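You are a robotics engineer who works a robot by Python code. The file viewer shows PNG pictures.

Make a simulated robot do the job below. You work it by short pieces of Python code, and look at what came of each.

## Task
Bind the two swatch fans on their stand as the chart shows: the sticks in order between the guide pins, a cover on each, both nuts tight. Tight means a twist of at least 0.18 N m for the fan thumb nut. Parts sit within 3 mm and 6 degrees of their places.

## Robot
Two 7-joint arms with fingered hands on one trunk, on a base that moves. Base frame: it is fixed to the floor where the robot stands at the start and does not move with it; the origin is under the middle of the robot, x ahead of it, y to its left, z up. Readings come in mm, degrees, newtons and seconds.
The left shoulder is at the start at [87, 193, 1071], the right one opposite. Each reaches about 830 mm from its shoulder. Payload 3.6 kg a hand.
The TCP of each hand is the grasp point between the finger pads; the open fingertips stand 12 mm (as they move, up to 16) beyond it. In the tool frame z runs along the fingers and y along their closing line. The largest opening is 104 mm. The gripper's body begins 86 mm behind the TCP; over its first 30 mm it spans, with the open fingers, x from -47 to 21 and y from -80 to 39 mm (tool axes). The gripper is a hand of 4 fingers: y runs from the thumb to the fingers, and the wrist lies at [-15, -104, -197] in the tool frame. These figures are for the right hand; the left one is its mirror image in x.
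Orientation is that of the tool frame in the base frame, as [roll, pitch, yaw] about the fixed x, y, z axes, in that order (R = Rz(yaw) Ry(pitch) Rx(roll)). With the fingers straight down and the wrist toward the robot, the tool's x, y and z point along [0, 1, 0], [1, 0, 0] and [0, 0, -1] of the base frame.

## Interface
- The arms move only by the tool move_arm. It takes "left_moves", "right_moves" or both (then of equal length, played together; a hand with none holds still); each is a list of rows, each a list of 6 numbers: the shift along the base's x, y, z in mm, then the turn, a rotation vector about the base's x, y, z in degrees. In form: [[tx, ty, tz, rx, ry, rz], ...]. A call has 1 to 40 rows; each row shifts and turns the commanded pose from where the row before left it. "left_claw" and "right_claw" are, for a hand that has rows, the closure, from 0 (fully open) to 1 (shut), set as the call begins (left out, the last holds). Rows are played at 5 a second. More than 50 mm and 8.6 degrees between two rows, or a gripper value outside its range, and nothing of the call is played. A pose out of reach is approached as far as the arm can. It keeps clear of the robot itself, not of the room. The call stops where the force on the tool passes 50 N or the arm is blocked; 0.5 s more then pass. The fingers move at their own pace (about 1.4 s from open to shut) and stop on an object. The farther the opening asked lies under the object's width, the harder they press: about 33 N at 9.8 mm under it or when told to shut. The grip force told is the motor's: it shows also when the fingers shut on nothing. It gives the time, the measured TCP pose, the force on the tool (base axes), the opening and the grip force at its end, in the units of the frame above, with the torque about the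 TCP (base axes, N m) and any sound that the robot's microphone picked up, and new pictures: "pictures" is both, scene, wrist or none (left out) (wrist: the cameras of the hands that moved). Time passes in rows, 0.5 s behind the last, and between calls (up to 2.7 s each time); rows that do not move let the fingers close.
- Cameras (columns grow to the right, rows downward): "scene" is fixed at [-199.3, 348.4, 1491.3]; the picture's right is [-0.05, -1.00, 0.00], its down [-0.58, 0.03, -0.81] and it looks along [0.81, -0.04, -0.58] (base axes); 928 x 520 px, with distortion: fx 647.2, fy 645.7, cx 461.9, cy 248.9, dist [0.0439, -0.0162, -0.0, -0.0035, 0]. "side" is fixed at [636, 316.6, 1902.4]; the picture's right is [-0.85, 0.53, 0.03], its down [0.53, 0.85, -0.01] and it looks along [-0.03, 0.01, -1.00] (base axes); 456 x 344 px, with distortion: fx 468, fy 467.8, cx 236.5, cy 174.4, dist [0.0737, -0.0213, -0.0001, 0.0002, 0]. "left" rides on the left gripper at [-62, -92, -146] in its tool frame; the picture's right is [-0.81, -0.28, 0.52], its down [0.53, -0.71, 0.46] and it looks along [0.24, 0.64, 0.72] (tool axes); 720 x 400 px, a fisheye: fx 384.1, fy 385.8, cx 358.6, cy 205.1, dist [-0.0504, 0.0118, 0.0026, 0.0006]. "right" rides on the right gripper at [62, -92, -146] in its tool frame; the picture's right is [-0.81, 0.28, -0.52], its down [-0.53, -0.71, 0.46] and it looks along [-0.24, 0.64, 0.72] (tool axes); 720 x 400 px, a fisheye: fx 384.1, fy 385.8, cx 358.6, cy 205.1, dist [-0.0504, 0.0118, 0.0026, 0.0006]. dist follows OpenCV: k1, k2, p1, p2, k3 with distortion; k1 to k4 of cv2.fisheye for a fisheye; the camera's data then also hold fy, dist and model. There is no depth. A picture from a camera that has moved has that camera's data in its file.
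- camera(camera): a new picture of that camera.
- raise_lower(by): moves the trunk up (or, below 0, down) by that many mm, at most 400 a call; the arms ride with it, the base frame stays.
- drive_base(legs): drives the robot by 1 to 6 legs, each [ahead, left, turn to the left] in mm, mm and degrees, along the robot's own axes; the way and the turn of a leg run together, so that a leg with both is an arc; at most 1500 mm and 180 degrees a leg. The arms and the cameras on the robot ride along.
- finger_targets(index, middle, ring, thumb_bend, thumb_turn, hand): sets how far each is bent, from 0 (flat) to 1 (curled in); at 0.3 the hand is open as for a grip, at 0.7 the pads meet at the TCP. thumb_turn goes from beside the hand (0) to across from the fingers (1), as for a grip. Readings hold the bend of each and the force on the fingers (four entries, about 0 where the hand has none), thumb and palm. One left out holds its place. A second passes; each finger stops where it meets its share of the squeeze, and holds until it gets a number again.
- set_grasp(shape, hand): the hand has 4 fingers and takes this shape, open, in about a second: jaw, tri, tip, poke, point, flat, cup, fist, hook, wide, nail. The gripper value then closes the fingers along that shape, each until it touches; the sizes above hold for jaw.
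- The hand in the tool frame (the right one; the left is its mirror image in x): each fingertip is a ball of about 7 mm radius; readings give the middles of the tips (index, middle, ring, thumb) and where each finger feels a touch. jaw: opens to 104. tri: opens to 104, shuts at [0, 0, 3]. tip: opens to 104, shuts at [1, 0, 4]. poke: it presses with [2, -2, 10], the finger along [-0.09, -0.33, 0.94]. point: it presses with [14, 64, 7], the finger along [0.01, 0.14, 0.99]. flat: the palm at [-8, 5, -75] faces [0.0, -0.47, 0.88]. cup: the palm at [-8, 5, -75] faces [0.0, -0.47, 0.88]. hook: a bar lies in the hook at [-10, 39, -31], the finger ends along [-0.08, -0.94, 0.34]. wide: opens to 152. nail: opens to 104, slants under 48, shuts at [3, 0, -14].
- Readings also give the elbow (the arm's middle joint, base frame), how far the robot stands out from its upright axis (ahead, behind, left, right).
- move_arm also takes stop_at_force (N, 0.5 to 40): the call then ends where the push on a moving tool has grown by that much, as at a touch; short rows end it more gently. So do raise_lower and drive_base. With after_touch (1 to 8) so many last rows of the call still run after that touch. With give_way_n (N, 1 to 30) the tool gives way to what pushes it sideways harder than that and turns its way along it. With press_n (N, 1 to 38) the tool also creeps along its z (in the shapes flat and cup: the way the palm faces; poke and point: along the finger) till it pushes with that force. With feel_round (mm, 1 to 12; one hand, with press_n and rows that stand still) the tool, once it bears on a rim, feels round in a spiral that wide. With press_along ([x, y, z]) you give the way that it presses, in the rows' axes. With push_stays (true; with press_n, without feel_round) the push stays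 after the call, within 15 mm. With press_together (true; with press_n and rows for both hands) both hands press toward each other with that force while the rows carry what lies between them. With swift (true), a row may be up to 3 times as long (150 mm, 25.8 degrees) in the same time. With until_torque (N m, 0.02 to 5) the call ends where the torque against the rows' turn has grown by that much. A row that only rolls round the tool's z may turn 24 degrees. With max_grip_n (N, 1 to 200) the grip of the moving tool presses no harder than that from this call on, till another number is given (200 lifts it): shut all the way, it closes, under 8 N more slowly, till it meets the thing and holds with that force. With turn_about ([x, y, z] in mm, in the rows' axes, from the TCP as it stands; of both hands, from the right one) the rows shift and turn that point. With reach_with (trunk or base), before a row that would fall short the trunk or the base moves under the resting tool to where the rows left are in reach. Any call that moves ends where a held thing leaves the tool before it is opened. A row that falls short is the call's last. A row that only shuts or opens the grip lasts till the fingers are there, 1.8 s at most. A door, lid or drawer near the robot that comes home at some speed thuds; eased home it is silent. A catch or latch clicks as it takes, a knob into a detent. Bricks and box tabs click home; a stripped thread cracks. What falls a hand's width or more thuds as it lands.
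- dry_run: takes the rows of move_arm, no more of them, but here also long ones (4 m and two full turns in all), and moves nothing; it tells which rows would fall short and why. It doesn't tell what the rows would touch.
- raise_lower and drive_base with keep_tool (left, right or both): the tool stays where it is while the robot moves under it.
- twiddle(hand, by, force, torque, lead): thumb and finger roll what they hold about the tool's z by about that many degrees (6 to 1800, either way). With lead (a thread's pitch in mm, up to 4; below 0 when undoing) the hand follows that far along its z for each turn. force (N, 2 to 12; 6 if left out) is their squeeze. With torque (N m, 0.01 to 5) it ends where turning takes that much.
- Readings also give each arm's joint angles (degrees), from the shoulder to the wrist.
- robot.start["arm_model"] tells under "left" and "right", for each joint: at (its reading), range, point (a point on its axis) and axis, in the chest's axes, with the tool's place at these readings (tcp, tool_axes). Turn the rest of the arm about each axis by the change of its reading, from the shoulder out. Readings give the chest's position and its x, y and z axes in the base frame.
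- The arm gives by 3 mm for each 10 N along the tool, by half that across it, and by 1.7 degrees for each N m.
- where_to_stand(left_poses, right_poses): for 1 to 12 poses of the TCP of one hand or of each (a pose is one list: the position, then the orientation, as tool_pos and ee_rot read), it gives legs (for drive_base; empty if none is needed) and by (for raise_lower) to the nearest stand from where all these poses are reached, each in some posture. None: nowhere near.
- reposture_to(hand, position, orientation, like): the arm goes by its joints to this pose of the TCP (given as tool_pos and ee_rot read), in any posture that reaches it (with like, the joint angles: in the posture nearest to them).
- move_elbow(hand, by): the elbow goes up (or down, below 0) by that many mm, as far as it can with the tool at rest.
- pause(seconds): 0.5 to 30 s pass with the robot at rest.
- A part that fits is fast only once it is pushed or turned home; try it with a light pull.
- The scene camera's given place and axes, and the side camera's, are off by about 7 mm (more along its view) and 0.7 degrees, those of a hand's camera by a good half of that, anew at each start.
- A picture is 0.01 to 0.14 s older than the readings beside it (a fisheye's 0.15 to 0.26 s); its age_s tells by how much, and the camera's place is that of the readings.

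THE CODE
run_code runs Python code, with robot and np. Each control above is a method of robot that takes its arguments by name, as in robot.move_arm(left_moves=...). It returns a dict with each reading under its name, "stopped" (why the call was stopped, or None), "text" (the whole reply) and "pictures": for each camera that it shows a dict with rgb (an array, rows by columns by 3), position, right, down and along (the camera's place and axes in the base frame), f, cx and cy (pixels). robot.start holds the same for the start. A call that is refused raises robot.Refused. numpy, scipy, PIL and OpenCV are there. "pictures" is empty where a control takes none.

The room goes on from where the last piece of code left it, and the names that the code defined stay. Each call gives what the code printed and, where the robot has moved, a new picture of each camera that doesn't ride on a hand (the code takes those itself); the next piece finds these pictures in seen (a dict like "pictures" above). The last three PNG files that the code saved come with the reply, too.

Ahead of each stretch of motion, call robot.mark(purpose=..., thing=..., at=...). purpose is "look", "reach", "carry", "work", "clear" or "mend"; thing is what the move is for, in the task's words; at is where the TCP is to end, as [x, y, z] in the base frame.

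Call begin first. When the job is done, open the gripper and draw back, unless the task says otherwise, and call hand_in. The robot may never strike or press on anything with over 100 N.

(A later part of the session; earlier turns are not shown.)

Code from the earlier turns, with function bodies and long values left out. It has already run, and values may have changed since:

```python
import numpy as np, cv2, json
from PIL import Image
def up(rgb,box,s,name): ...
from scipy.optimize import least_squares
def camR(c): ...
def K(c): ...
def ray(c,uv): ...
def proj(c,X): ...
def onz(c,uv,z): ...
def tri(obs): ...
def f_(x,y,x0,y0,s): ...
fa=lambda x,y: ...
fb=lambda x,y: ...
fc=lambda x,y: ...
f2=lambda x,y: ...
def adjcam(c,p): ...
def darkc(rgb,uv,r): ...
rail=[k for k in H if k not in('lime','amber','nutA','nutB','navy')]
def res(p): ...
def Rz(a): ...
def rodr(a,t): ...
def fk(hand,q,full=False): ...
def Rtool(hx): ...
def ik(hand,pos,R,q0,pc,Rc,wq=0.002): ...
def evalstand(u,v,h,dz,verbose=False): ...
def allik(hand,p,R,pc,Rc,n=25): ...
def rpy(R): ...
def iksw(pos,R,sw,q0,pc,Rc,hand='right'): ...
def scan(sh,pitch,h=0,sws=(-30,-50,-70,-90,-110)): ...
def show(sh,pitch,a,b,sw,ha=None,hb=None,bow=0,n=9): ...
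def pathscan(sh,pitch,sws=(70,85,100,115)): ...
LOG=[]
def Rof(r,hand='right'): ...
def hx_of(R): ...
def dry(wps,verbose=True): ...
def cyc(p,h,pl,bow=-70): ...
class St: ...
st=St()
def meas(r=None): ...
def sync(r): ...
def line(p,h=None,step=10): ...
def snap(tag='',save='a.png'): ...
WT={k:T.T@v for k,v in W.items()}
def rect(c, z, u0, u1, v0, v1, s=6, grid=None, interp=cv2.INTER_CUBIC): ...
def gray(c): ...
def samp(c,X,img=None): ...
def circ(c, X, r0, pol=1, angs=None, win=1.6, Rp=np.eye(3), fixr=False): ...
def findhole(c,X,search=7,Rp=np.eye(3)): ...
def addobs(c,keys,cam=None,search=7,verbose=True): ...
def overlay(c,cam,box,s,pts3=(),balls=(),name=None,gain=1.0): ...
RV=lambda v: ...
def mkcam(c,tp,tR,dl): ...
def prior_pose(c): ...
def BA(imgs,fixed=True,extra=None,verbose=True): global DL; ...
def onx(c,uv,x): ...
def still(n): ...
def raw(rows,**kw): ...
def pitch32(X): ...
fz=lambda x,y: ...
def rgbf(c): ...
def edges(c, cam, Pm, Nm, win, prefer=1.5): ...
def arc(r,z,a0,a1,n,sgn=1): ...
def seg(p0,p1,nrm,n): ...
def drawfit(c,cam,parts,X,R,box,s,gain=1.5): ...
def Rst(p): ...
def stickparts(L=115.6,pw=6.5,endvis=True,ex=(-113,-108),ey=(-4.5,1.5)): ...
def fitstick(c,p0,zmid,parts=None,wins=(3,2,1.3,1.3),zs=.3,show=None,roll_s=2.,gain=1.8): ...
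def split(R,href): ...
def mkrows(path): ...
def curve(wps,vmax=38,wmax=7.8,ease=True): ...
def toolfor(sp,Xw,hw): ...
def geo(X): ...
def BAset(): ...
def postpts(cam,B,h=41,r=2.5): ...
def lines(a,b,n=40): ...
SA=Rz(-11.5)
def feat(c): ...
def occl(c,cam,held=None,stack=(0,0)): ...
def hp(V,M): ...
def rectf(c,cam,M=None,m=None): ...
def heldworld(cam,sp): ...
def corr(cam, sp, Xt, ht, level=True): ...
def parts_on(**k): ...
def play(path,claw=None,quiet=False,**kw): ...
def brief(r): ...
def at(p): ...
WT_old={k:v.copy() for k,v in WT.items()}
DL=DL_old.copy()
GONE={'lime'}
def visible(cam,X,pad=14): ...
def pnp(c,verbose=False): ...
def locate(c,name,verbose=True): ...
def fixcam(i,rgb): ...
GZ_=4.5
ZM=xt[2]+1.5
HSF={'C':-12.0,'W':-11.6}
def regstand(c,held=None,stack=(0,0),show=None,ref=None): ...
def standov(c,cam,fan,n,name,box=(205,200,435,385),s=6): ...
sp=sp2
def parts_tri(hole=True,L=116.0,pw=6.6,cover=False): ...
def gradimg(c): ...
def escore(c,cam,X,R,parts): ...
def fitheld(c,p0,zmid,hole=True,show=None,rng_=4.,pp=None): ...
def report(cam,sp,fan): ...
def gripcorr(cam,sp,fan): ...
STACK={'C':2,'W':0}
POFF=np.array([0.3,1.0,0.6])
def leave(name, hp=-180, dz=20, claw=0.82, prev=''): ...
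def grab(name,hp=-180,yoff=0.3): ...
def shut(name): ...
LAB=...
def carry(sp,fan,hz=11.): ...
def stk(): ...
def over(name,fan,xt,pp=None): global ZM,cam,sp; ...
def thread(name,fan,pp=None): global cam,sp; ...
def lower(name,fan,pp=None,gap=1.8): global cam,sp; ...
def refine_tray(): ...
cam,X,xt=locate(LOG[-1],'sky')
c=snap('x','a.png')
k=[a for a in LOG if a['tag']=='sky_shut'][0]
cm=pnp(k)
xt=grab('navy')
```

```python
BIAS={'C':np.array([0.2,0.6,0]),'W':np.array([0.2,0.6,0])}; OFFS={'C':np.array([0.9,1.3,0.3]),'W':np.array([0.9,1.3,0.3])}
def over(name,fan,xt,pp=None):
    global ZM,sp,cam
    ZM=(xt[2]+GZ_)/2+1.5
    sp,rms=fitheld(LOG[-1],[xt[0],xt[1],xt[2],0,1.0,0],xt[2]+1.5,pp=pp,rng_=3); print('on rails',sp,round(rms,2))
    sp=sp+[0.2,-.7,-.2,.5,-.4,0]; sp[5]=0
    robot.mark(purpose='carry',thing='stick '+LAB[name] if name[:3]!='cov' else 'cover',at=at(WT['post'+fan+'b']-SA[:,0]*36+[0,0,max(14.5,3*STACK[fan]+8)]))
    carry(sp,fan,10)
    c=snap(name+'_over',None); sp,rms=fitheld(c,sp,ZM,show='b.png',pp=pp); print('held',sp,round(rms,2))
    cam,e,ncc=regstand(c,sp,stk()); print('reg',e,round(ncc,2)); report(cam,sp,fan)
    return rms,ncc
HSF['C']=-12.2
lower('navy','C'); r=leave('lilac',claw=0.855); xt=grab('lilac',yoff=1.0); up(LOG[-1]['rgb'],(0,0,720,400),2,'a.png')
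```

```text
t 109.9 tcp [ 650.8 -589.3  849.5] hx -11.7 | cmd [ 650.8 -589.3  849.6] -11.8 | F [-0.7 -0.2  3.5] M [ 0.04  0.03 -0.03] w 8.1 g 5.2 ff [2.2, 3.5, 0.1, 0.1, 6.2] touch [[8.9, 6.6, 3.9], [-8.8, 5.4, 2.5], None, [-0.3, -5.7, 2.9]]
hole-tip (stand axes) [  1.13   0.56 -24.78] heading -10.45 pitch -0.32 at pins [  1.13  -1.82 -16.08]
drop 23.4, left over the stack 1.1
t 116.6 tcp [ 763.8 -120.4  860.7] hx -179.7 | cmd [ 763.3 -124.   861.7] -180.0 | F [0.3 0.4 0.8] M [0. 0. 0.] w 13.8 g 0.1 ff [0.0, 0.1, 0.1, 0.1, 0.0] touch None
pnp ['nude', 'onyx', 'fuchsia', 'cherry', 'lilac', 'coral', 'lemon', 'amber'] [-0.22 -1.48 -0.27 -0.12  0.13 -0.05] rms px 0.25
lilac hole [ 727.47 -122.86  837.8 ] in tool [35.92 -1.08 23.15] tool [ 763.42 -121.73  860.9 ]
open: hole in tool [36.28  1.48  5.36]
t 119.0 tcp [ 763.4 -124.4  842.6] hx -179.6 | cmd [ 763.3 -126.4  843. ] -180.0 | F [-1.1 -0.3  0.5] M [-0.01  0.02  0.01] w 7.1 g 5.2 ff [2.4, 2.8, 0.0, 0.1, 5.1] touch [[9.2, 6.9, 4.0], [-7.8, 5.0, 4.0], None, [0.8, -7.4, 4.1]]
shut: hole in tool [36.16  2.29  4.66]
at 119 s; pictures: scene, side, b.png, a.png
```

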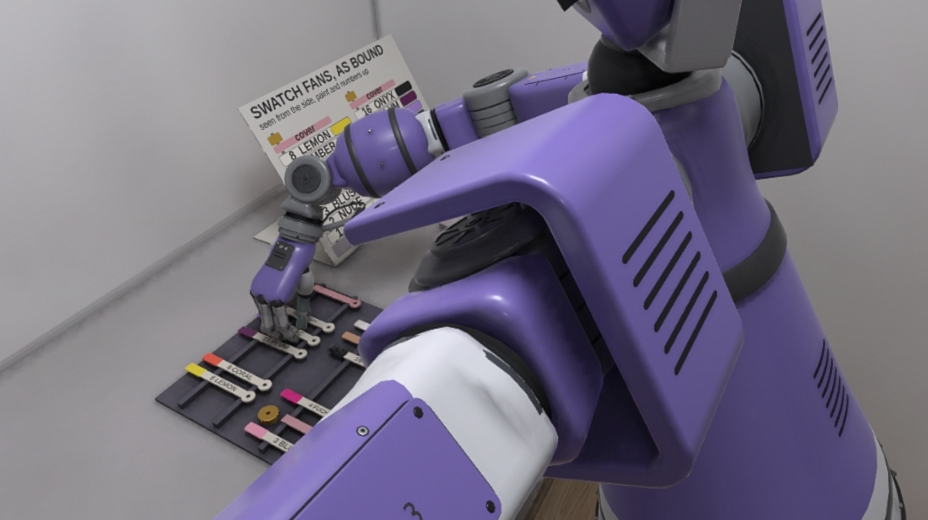

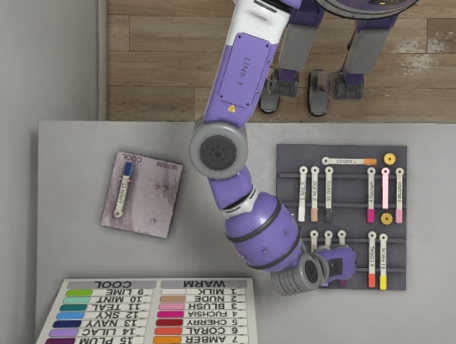

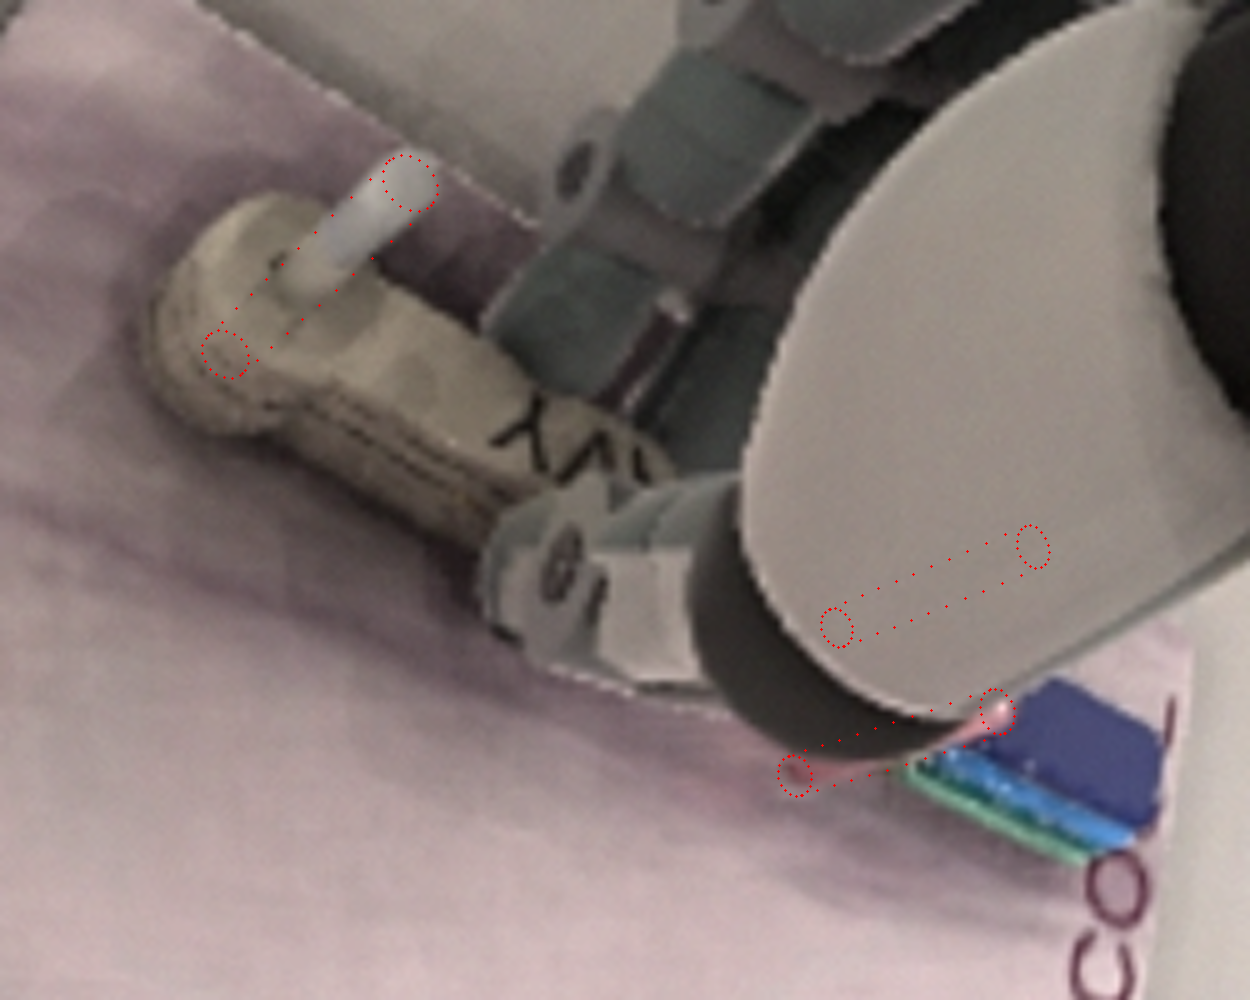

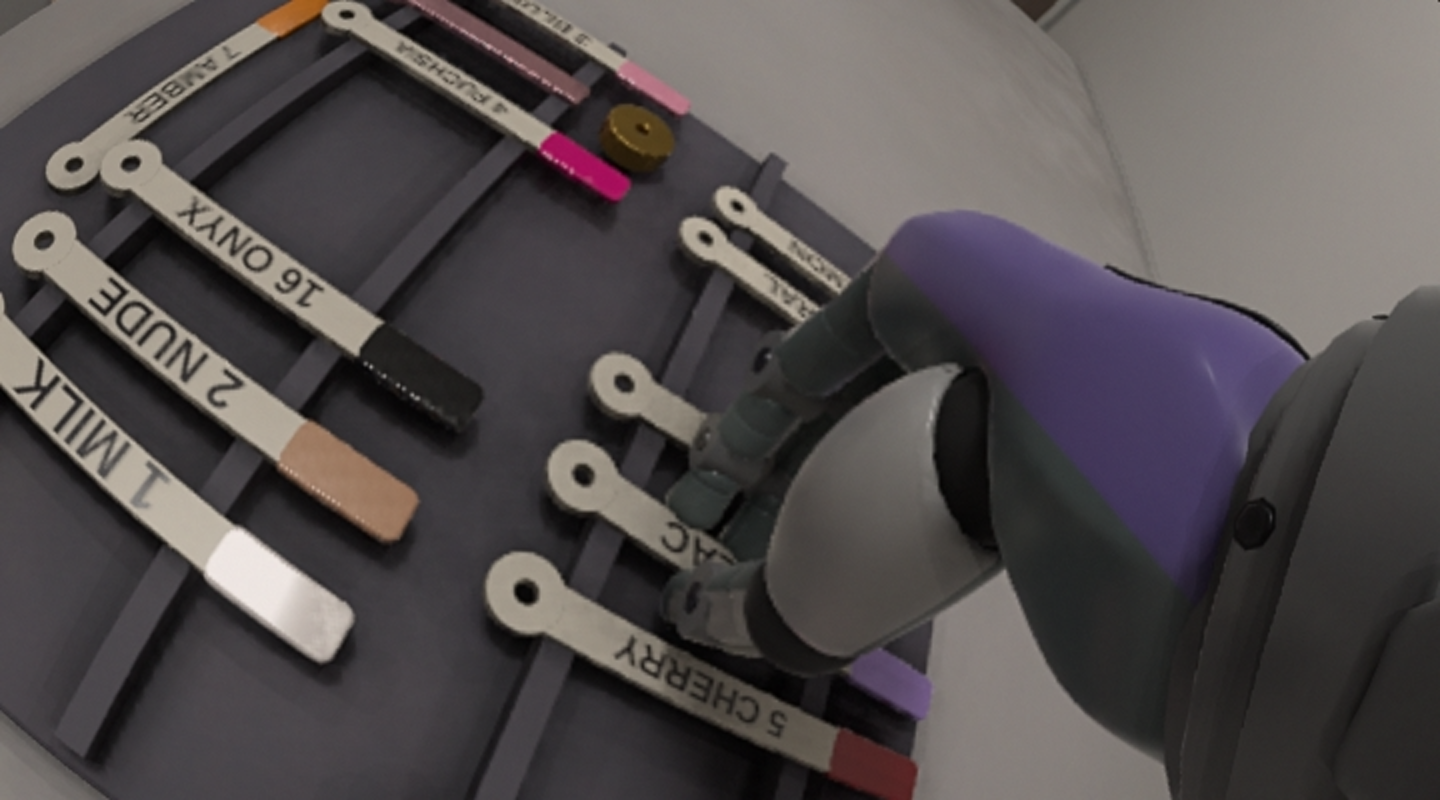

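```python
cm=LOG[-1]['cam']; WT['plum']=findhole(cm,WT['plum']+[0,2,0],5)[0]; print('plum now',WT['plum'])
over('lilac','C',xt); d=thread('lilac','C')
```

```text
plum now [726.38 -92.33 837.8 ]
on rails [35.99  2.47  4.4   0.8   3.68  3.08] 0.63
t 123.0 tcp [ 638.  -433.7  913.7] hx -64.1 | cmd [ 638.  -433.7  913.7] -64.1 | F [-0.6 -0.7 -0.6] M [-0.04 -0.    0.01] w 0.0 g 4.6 ff [0.0, 0.1, 0.1, 0.0, 0.0] touch None
   ['stopped in row 18 (right hand): the held thing left the tool; the commanded pose is now the measured one']
held [37.92  0.64  1.3   4.98 -1.16 -0.12] 0.13
reg [ 1.69 -0.72  0.41 -0.41] 0.69
hole-tip (stand axes) [-52.27 119.13  41.19] heading -63.37 pitch 4.16 at pins [-23.08 177.77  43.94]
step [   6.99 -151.75  -39.94] 51.18
Traceback (most recent call last):
  File "code64", line 3, in <module>
    over('lilac','C',xt); d=thread('lilac','C')
                            ~~~~~~^^^^^^^^^^^^^
  File "code58", line 23, in thread
    assert np.linalg.norm((p-st.p)[:2])<7
           ^^^^^^^^^^^^^^^^^^^^^^^^^^^^^^
AssertionError
at 123 s; pictures: scene, side, b.png
```

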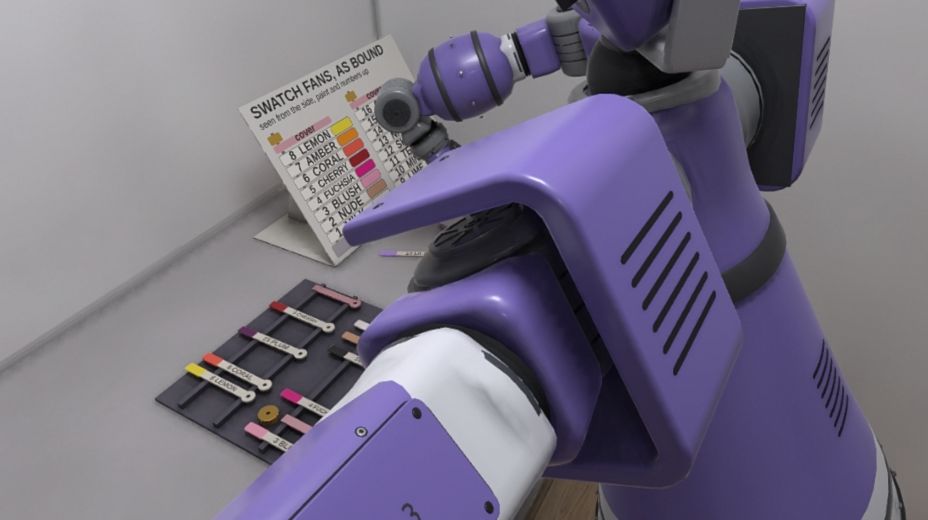

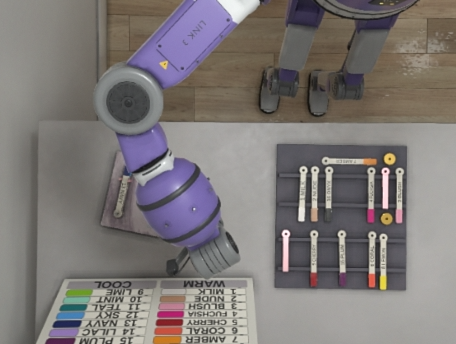

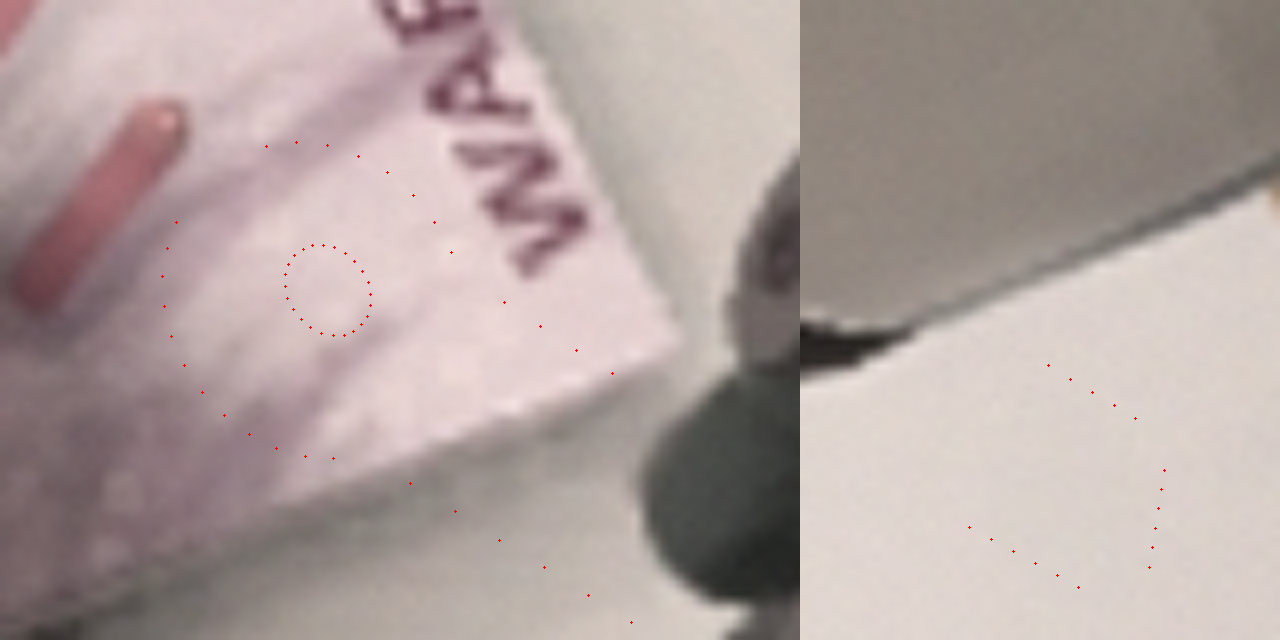

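```python
c=LOG[-1]; up(c['rgb'],(0,0,720,400),2,'a.png'); up(seen['scene']['rgb'],(350,220,470,290),10,'b.png')
scn=fixcam(0,seen['scene']['rgb']); Image.fromarray(rect(scn,825,620,800,-480,-300,5,10)).save('c.png')
```

```text
at 123 s; pictures: a.png, b.png, c.png
```

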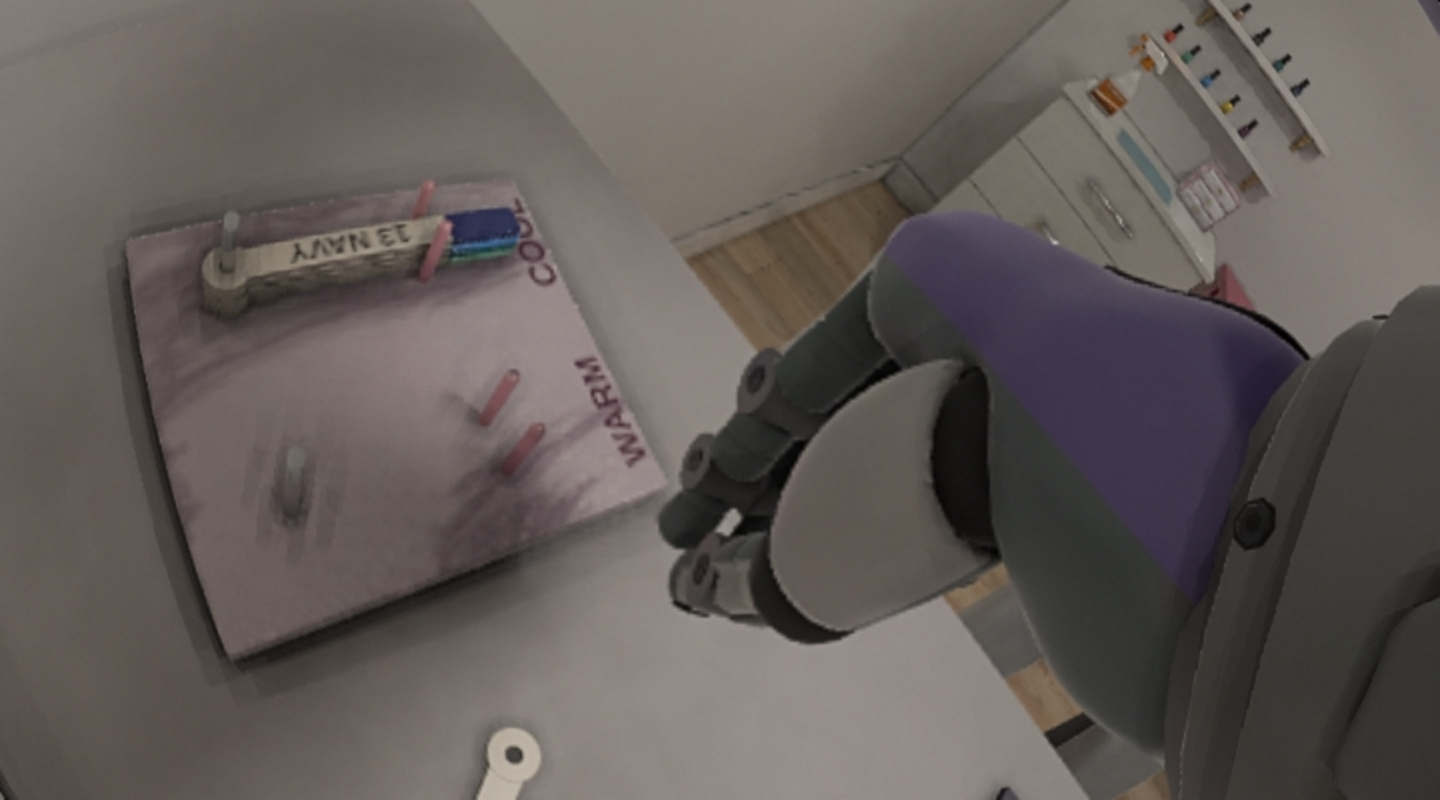

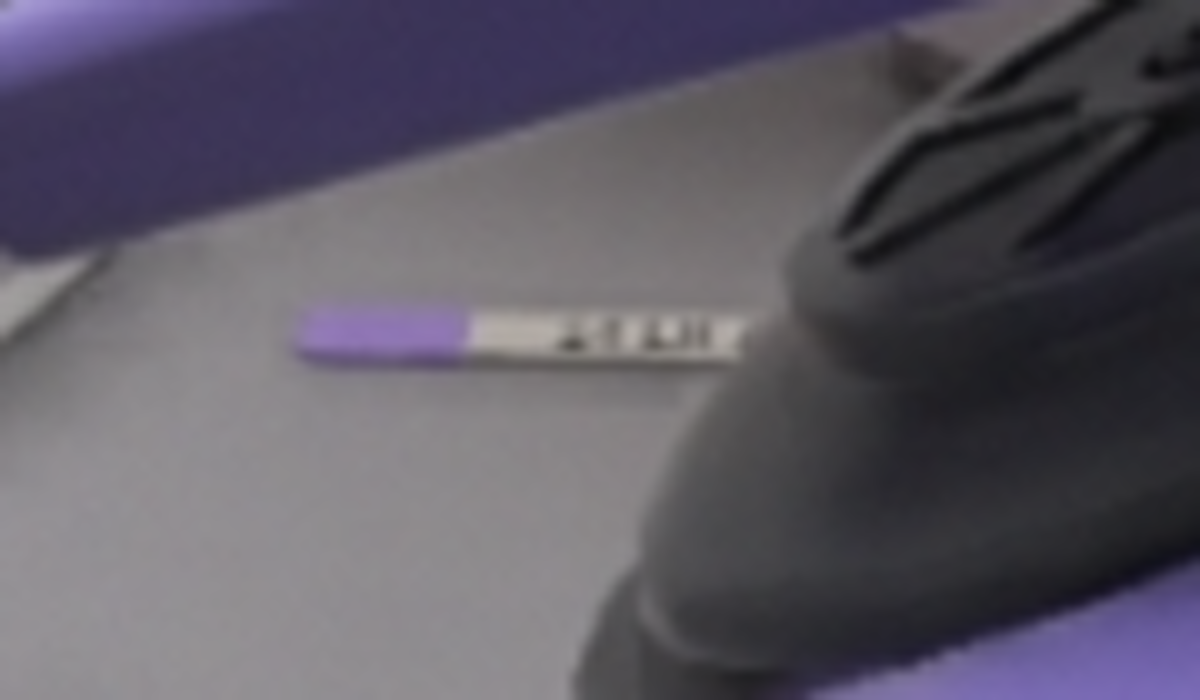

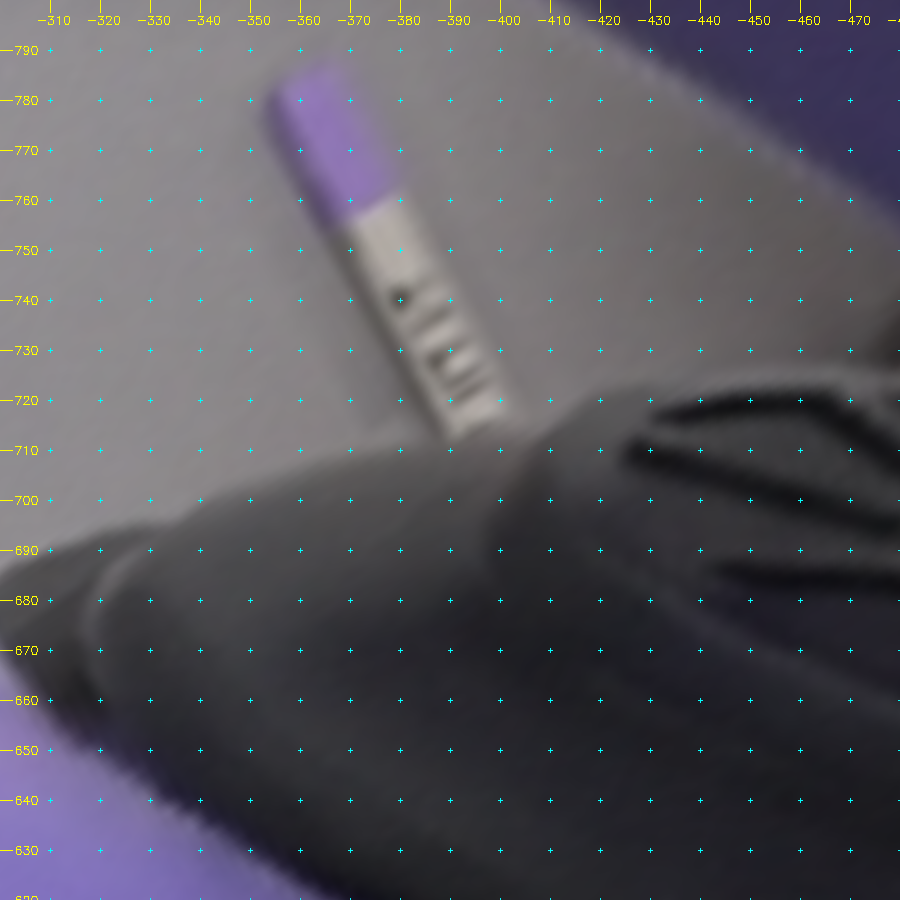

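```python
c=LOG[-1]; cam,e,ncc=regstand(c,None,stk()); print(e,ncc)
X,r_,e_,s_=findhole(cam,onz(cam,f2(514,754),825),3); print(X,r_,circ(cam,X,9,-1,angs=np.arange(90,330,10),win=1.2))
Image.fromarray(rect(cam,825,660,720,-440,-380,12,5)).save('a.png')
overlay(c,cam,(90,80,290,280),6,pts3=sum([postpts(cam,WT[k+'b'],40.7 if k[0]=='p' else 32.4,2.4) for k in('postW','postC','gW1','gW2','gC1','gC2')],[]),gain=1.6,name='b.png');
```

```text
[ 1.69 -0.72  0.41 -0.41] 0.6916938231694657
[ 686.06 -416.63  825.  ] 2.8572742825339255 (array([ 686.02, -416.66,  825.  ]), np.float64(8.778347242748664), 0.10661530385027149)
at 123 s; pictures: a.png, b.png
```

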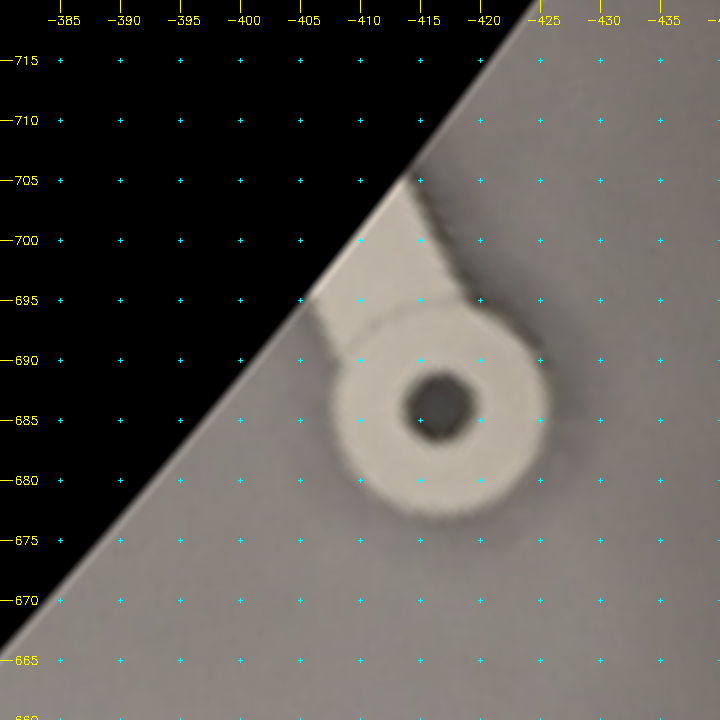

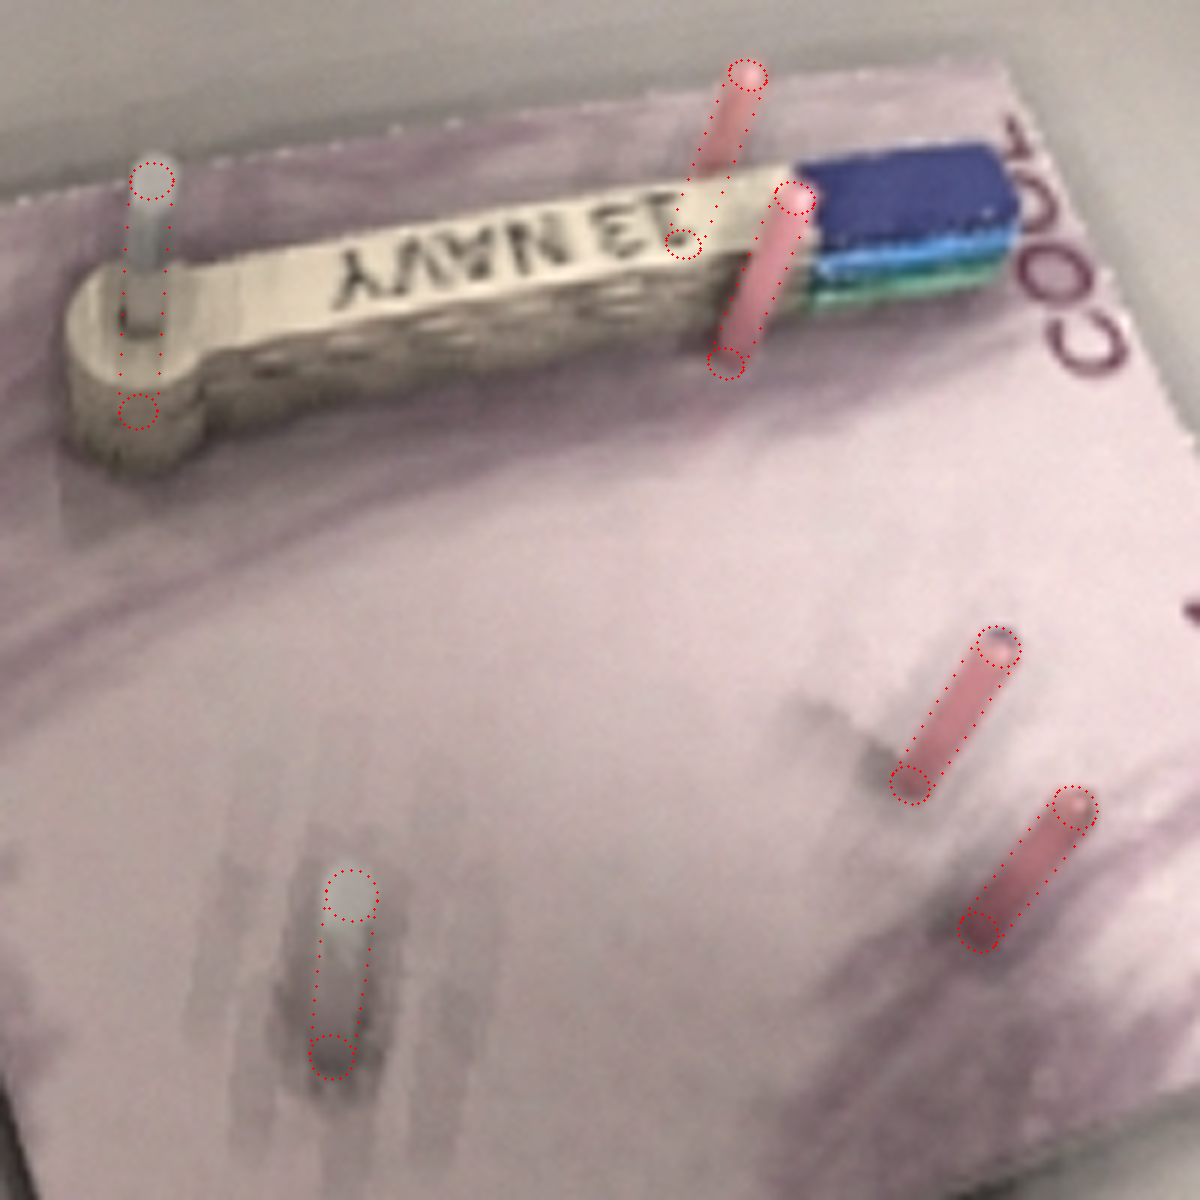

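```python
WT['lilac']=X.copy(); hl=-151.5; NX=52.
tp=X-Rtool(hl)@np.array([NX,-0.6,-7.9]); print(tp)
robot.mark(purpose='mend',thing='stick 14 LILAC',at=at(tp))
r=robot.set_grasp(shape='nail',hand='right'); st.r=r
pg=tp-POFF+[0,0,11]
path=curve([(pg+[-25,-8,60],hl+25),(pg+[0,0,12],hl),(pg,hl)],vmax=30); rows,_,_=mkrows(path); print(robot.dry_run(right_moves=rows)['text'])
r=play(path,claw=0.79); print(r['right_fingertips'])
c=snap('lilac2_pre','a.png'); cm=mkcam(c,*prior_pose(c),DL); X=findhole(cm,WT['lilac'],6); print(X,cm['tR'].T@(X[0]-cm['tp']))
Image.fromarray(rect(cm,825,665,795,-440,-340,8,5)).save('b.png')
```

```text
[ 731.47 -391.29  817.1 ]
right hand would fall short: row 13 (row 13: the arm is stretched; short by 8.0 mm and 0.0 degrees; the last pose is in reach with the trunk moved by -100.0 mm; with reach_with the robot looks for a place from which the rows are in reach)
right fingertips at the last pose, as now bent (base frame): [[670.0, 410.0, 824.0], [731.0, 416.0, 871.0], [734.0, 432.0, 882.0], [783.0, 404.0, 825.0]]
t 127.2 tcp [ 732.1 -390.2  834.9] hx -151.5 | cmd [ 731.2 -392.3  827.5] -151.5 | F [0.  0.5 0.7] M [ 0.01  0.01 -0.04] w 22.2 g 0.1 ff [0.0, 0.0, 0.0, 0.1, 0.1] touch None
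   ['right hand out of reach, approached as far as the arm can: row 13 (row 13: the arm is stretched; short by 9.0 mm and 0.0 degrees)']
[[2.6, 17.8, -14.1], [-9.1, -4.1, -46.1], [-24.9, -7.7, -54.4], [2.4, -18.4, -14.8]]
(array([ 684.66, -416.71,  825.  ]), np.float64(2.8832236030503684), 0.09570865955656084, np.float64(140.58903728918776)) [54.4  -1.46  9.7 ]
at 127 s; pictures: scene, side, a.png, b.png
```

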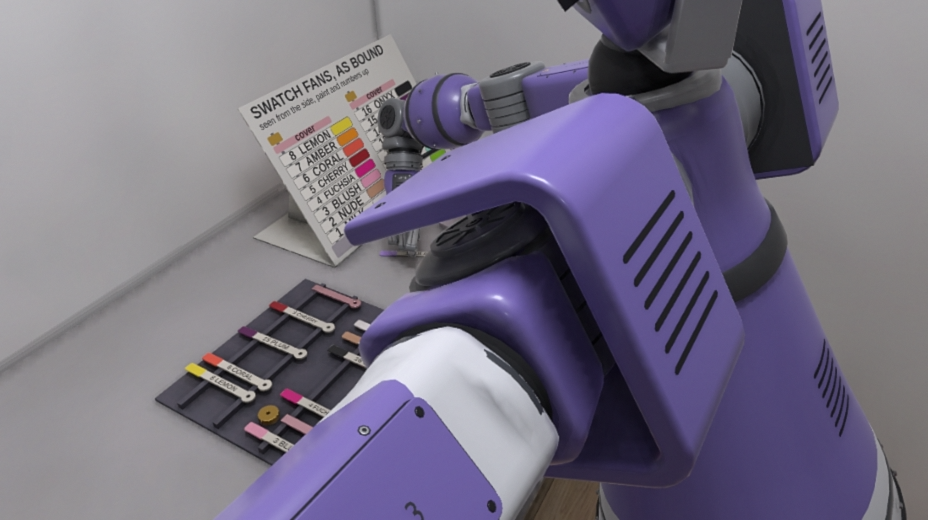

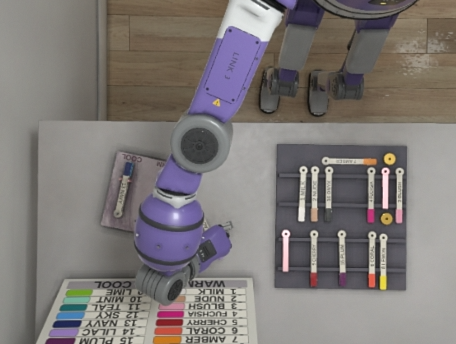

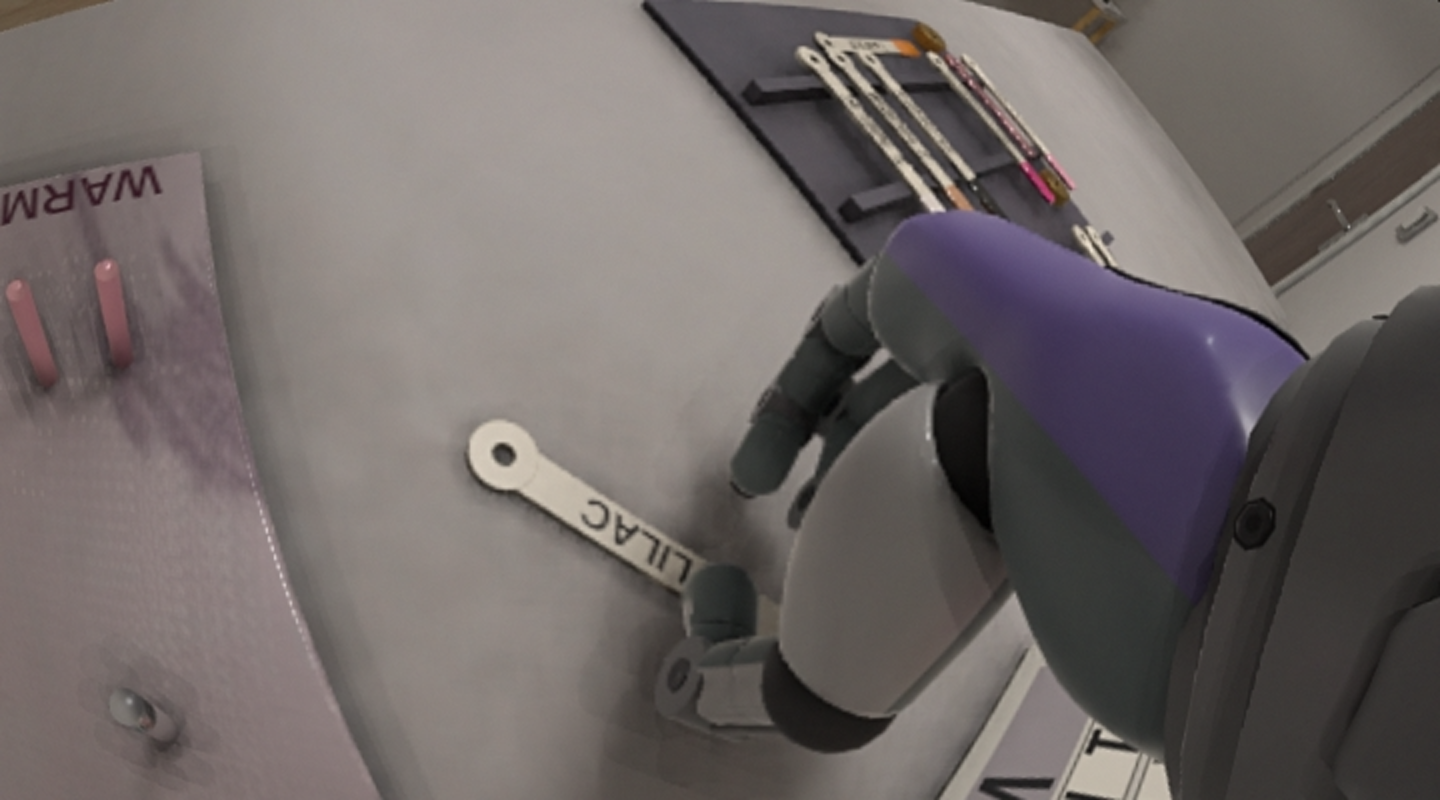

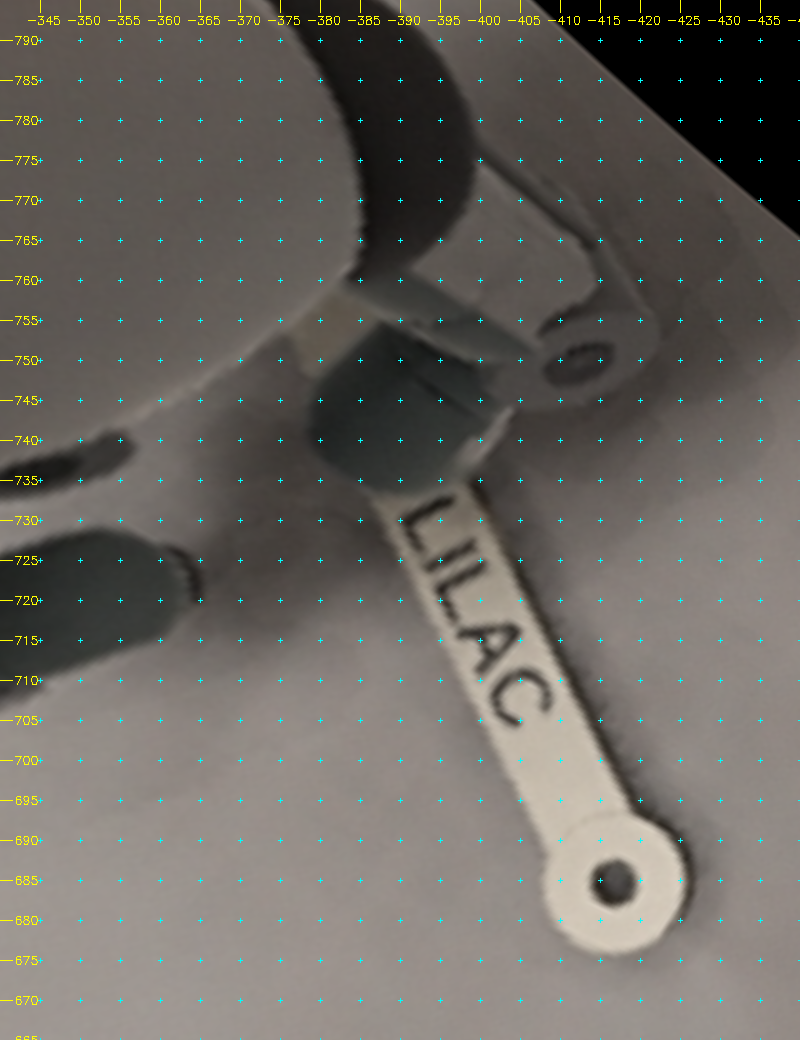

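```python
print(st.r['right_joint angles'])
r=robot.raise_lower(by=-30,keep_tool='right'); st.r=r; sync(r); brief(r); print(r['chest position'],r['right_joint angles'])
c=snap('lilac2_pre2',None); cm=mkcam(c,*prior_pose(c),DL); X=findhole(cm,WT['lilac'],6)[0]; xt=cm['tR'].T@(X-cm['tp']); print(X,xt)
prt=[arc(2.75,0,0,345,24),arc(9.05,0,40,130,8),seg([-10,6.05,0],[-45,6.05,0],[0,1,0],12),seg([-10,-6.05,1],[-45,-6.05,1],[0,-1,0],12)]
ct=mkcam(c,np.zeros(3),np.eye(3),DL); Image.fromarray(rect(cm,825,665,795,-440,-340,8,5)).save('b.png')
def flatyaw(c,cm,X,h0,x1=-45):
    best=max((escore(c,cm,X,Rtool(h),[seg([-12,6.05,0],[x1,6.05,0],[0,1,0],24),seg([-12,-6.05,0],[x1,-6.05,0],[0,-1,0],24)]),h) for h in np.arange(h0-6,h0+6,.1)); return best[1]
print(flatyaw(c,cm,X,hl))
print(robot.dry_run(right_moves=[[0,0,-22,0,0,0]])['text'])
```

```text
[82.6, 26.4, -86.0, 18.8, -62.3, 91.9, 45.5]
t 128.6 tcp [ 731.7 -390.1  835.3] hx -151.5 | cmd [ 731.7 -390.1  835.3] -151.5 | F [-0.6  0.1 -0.1] M [-0.01  0.   -0.02] w 22.2 g 0.0 ff [0.0, 0.0, 0.0, 0.0, 0.0] touch None
[219.2, 192.8, 1240.6] [89.2, 39.7, -86.9, 44.7, -61.2, 87.8, 57.8]
[ 684.33 -417.06  825.  ] [54.74 -1.39 10.02]
-153.30000000000024
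every row is in reach
right fingertips at the last pose, as now bent (base frame): [[704.0, 406.0, 827.0], [727.0, 416.0, 860.0], [731.0, 432.0, 868.0], [741.0, 404.0, 828.0]]
at 129 s; pictures: scene, side, b.png
```

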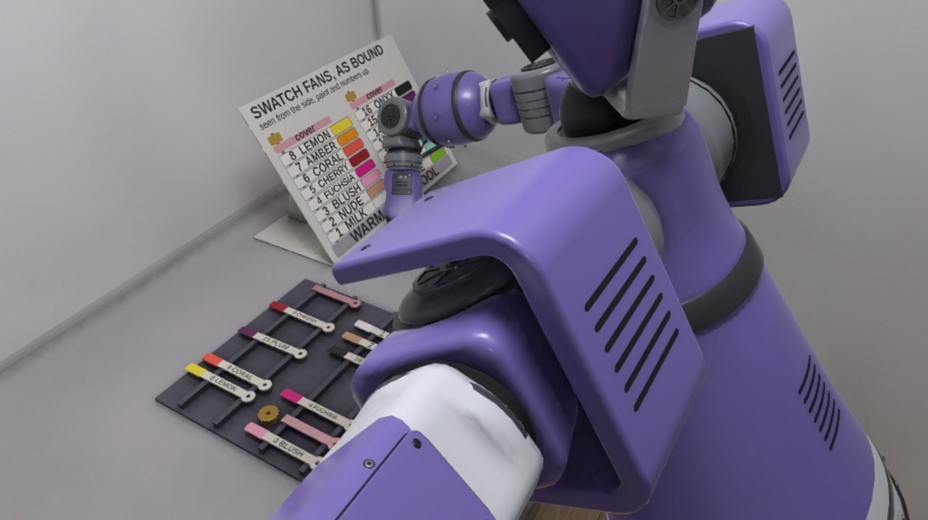

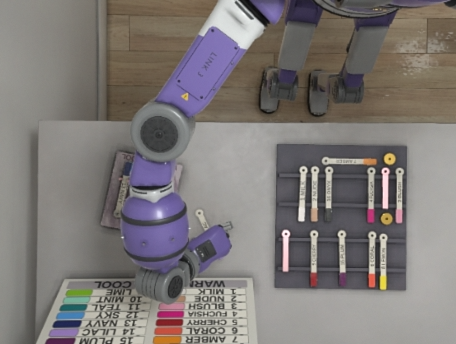

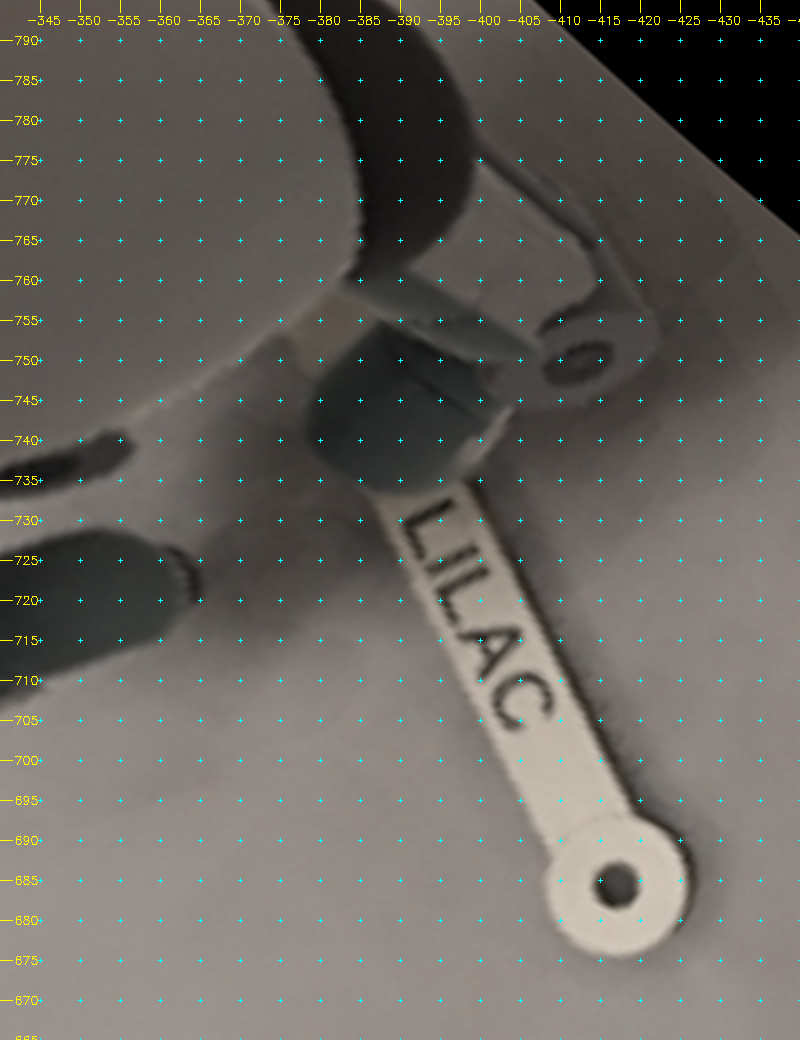

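```python
hl=-153.3; WT['lilac']=X.copy(); tp=X-Rtool(hl)@np.array([NX,-0.4,-7.9]); p=st.p+tp-cm['tp']; print(p)
r=play([(p+[0,0,z],hl) for z in(13,8,4.5)])
r=raw(still(5),press_n=3); brief(r)
c=snap('lilac2_press',None); cm=mkcam(c,*prior_pose(c),DL); X=findhole(cm,WT['lilac'],6)[0]; print(X,cm['tR'].T@(X-cm['tp'])); ia=overlay(c,cm,(230,190,470,380),3,gain=1.5)
r=raw(still(4),press_n=3,right_claw=1.0,max_grip_n=6); brief(r)
c=snap('lilac2_shut',None); cm=mkcam(c,*prior_pose(c),DL); X=findhole(cm,WT['lilac'],6)[0]; xt=cm['tR'].T@(X-cm['tp']); print(X,xt); ib=overlay(c,cm,(230,190,470,380),3,gain=1.5)
Image.fromarray(np.hstack([ia,ib])).save('a.png')
```

```text
[ 730.51 -393.65  817.16]
t 129.5 tcp [ 729.4 -394.3  823. ] hx -153.2 | cmd [ 730.5 -393.6  821.7] -153.3 | F [-0.3 -0.5  0.5] M [ 0.01 -0.03  0.01] w 22.2 g 0.0 ff [0.0, 0.0, 0.0, 0.1, 0.0] touch None
t 130.8 tcp [ 731.1 -394.8  816.1] hx -153.2 | cmd [ 730.5 -393.6  821.7] -153.3 | F [-0.2 -0.6  0.5] M [ 0.01 -0.01 -0.04] w 22.2 g 0.0 ff [0.1, 0.0, 0.0, 0.0, 0.0] touch None
[ 685.15 -418.21  825.  ] [51.7  -0.49 -9.2 ]
t 133.3 tcp [ 731.2 -394.   814.3] hx -153.2 | cmd [ 730.5 -393.6  821.7] -153.3 | F [-0.3 -0.1  2.5] M [-0.02 -0.01  0.  ] w 0.0 g 5.2 ff [0.0, 0.0, 0.0, 0.1, 0.0] touch None
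[ 680.92 -421.75  825.  ] [ 57.5   -2.2  -10.45]
at 133 s; pictures: scene, side, a.png
```

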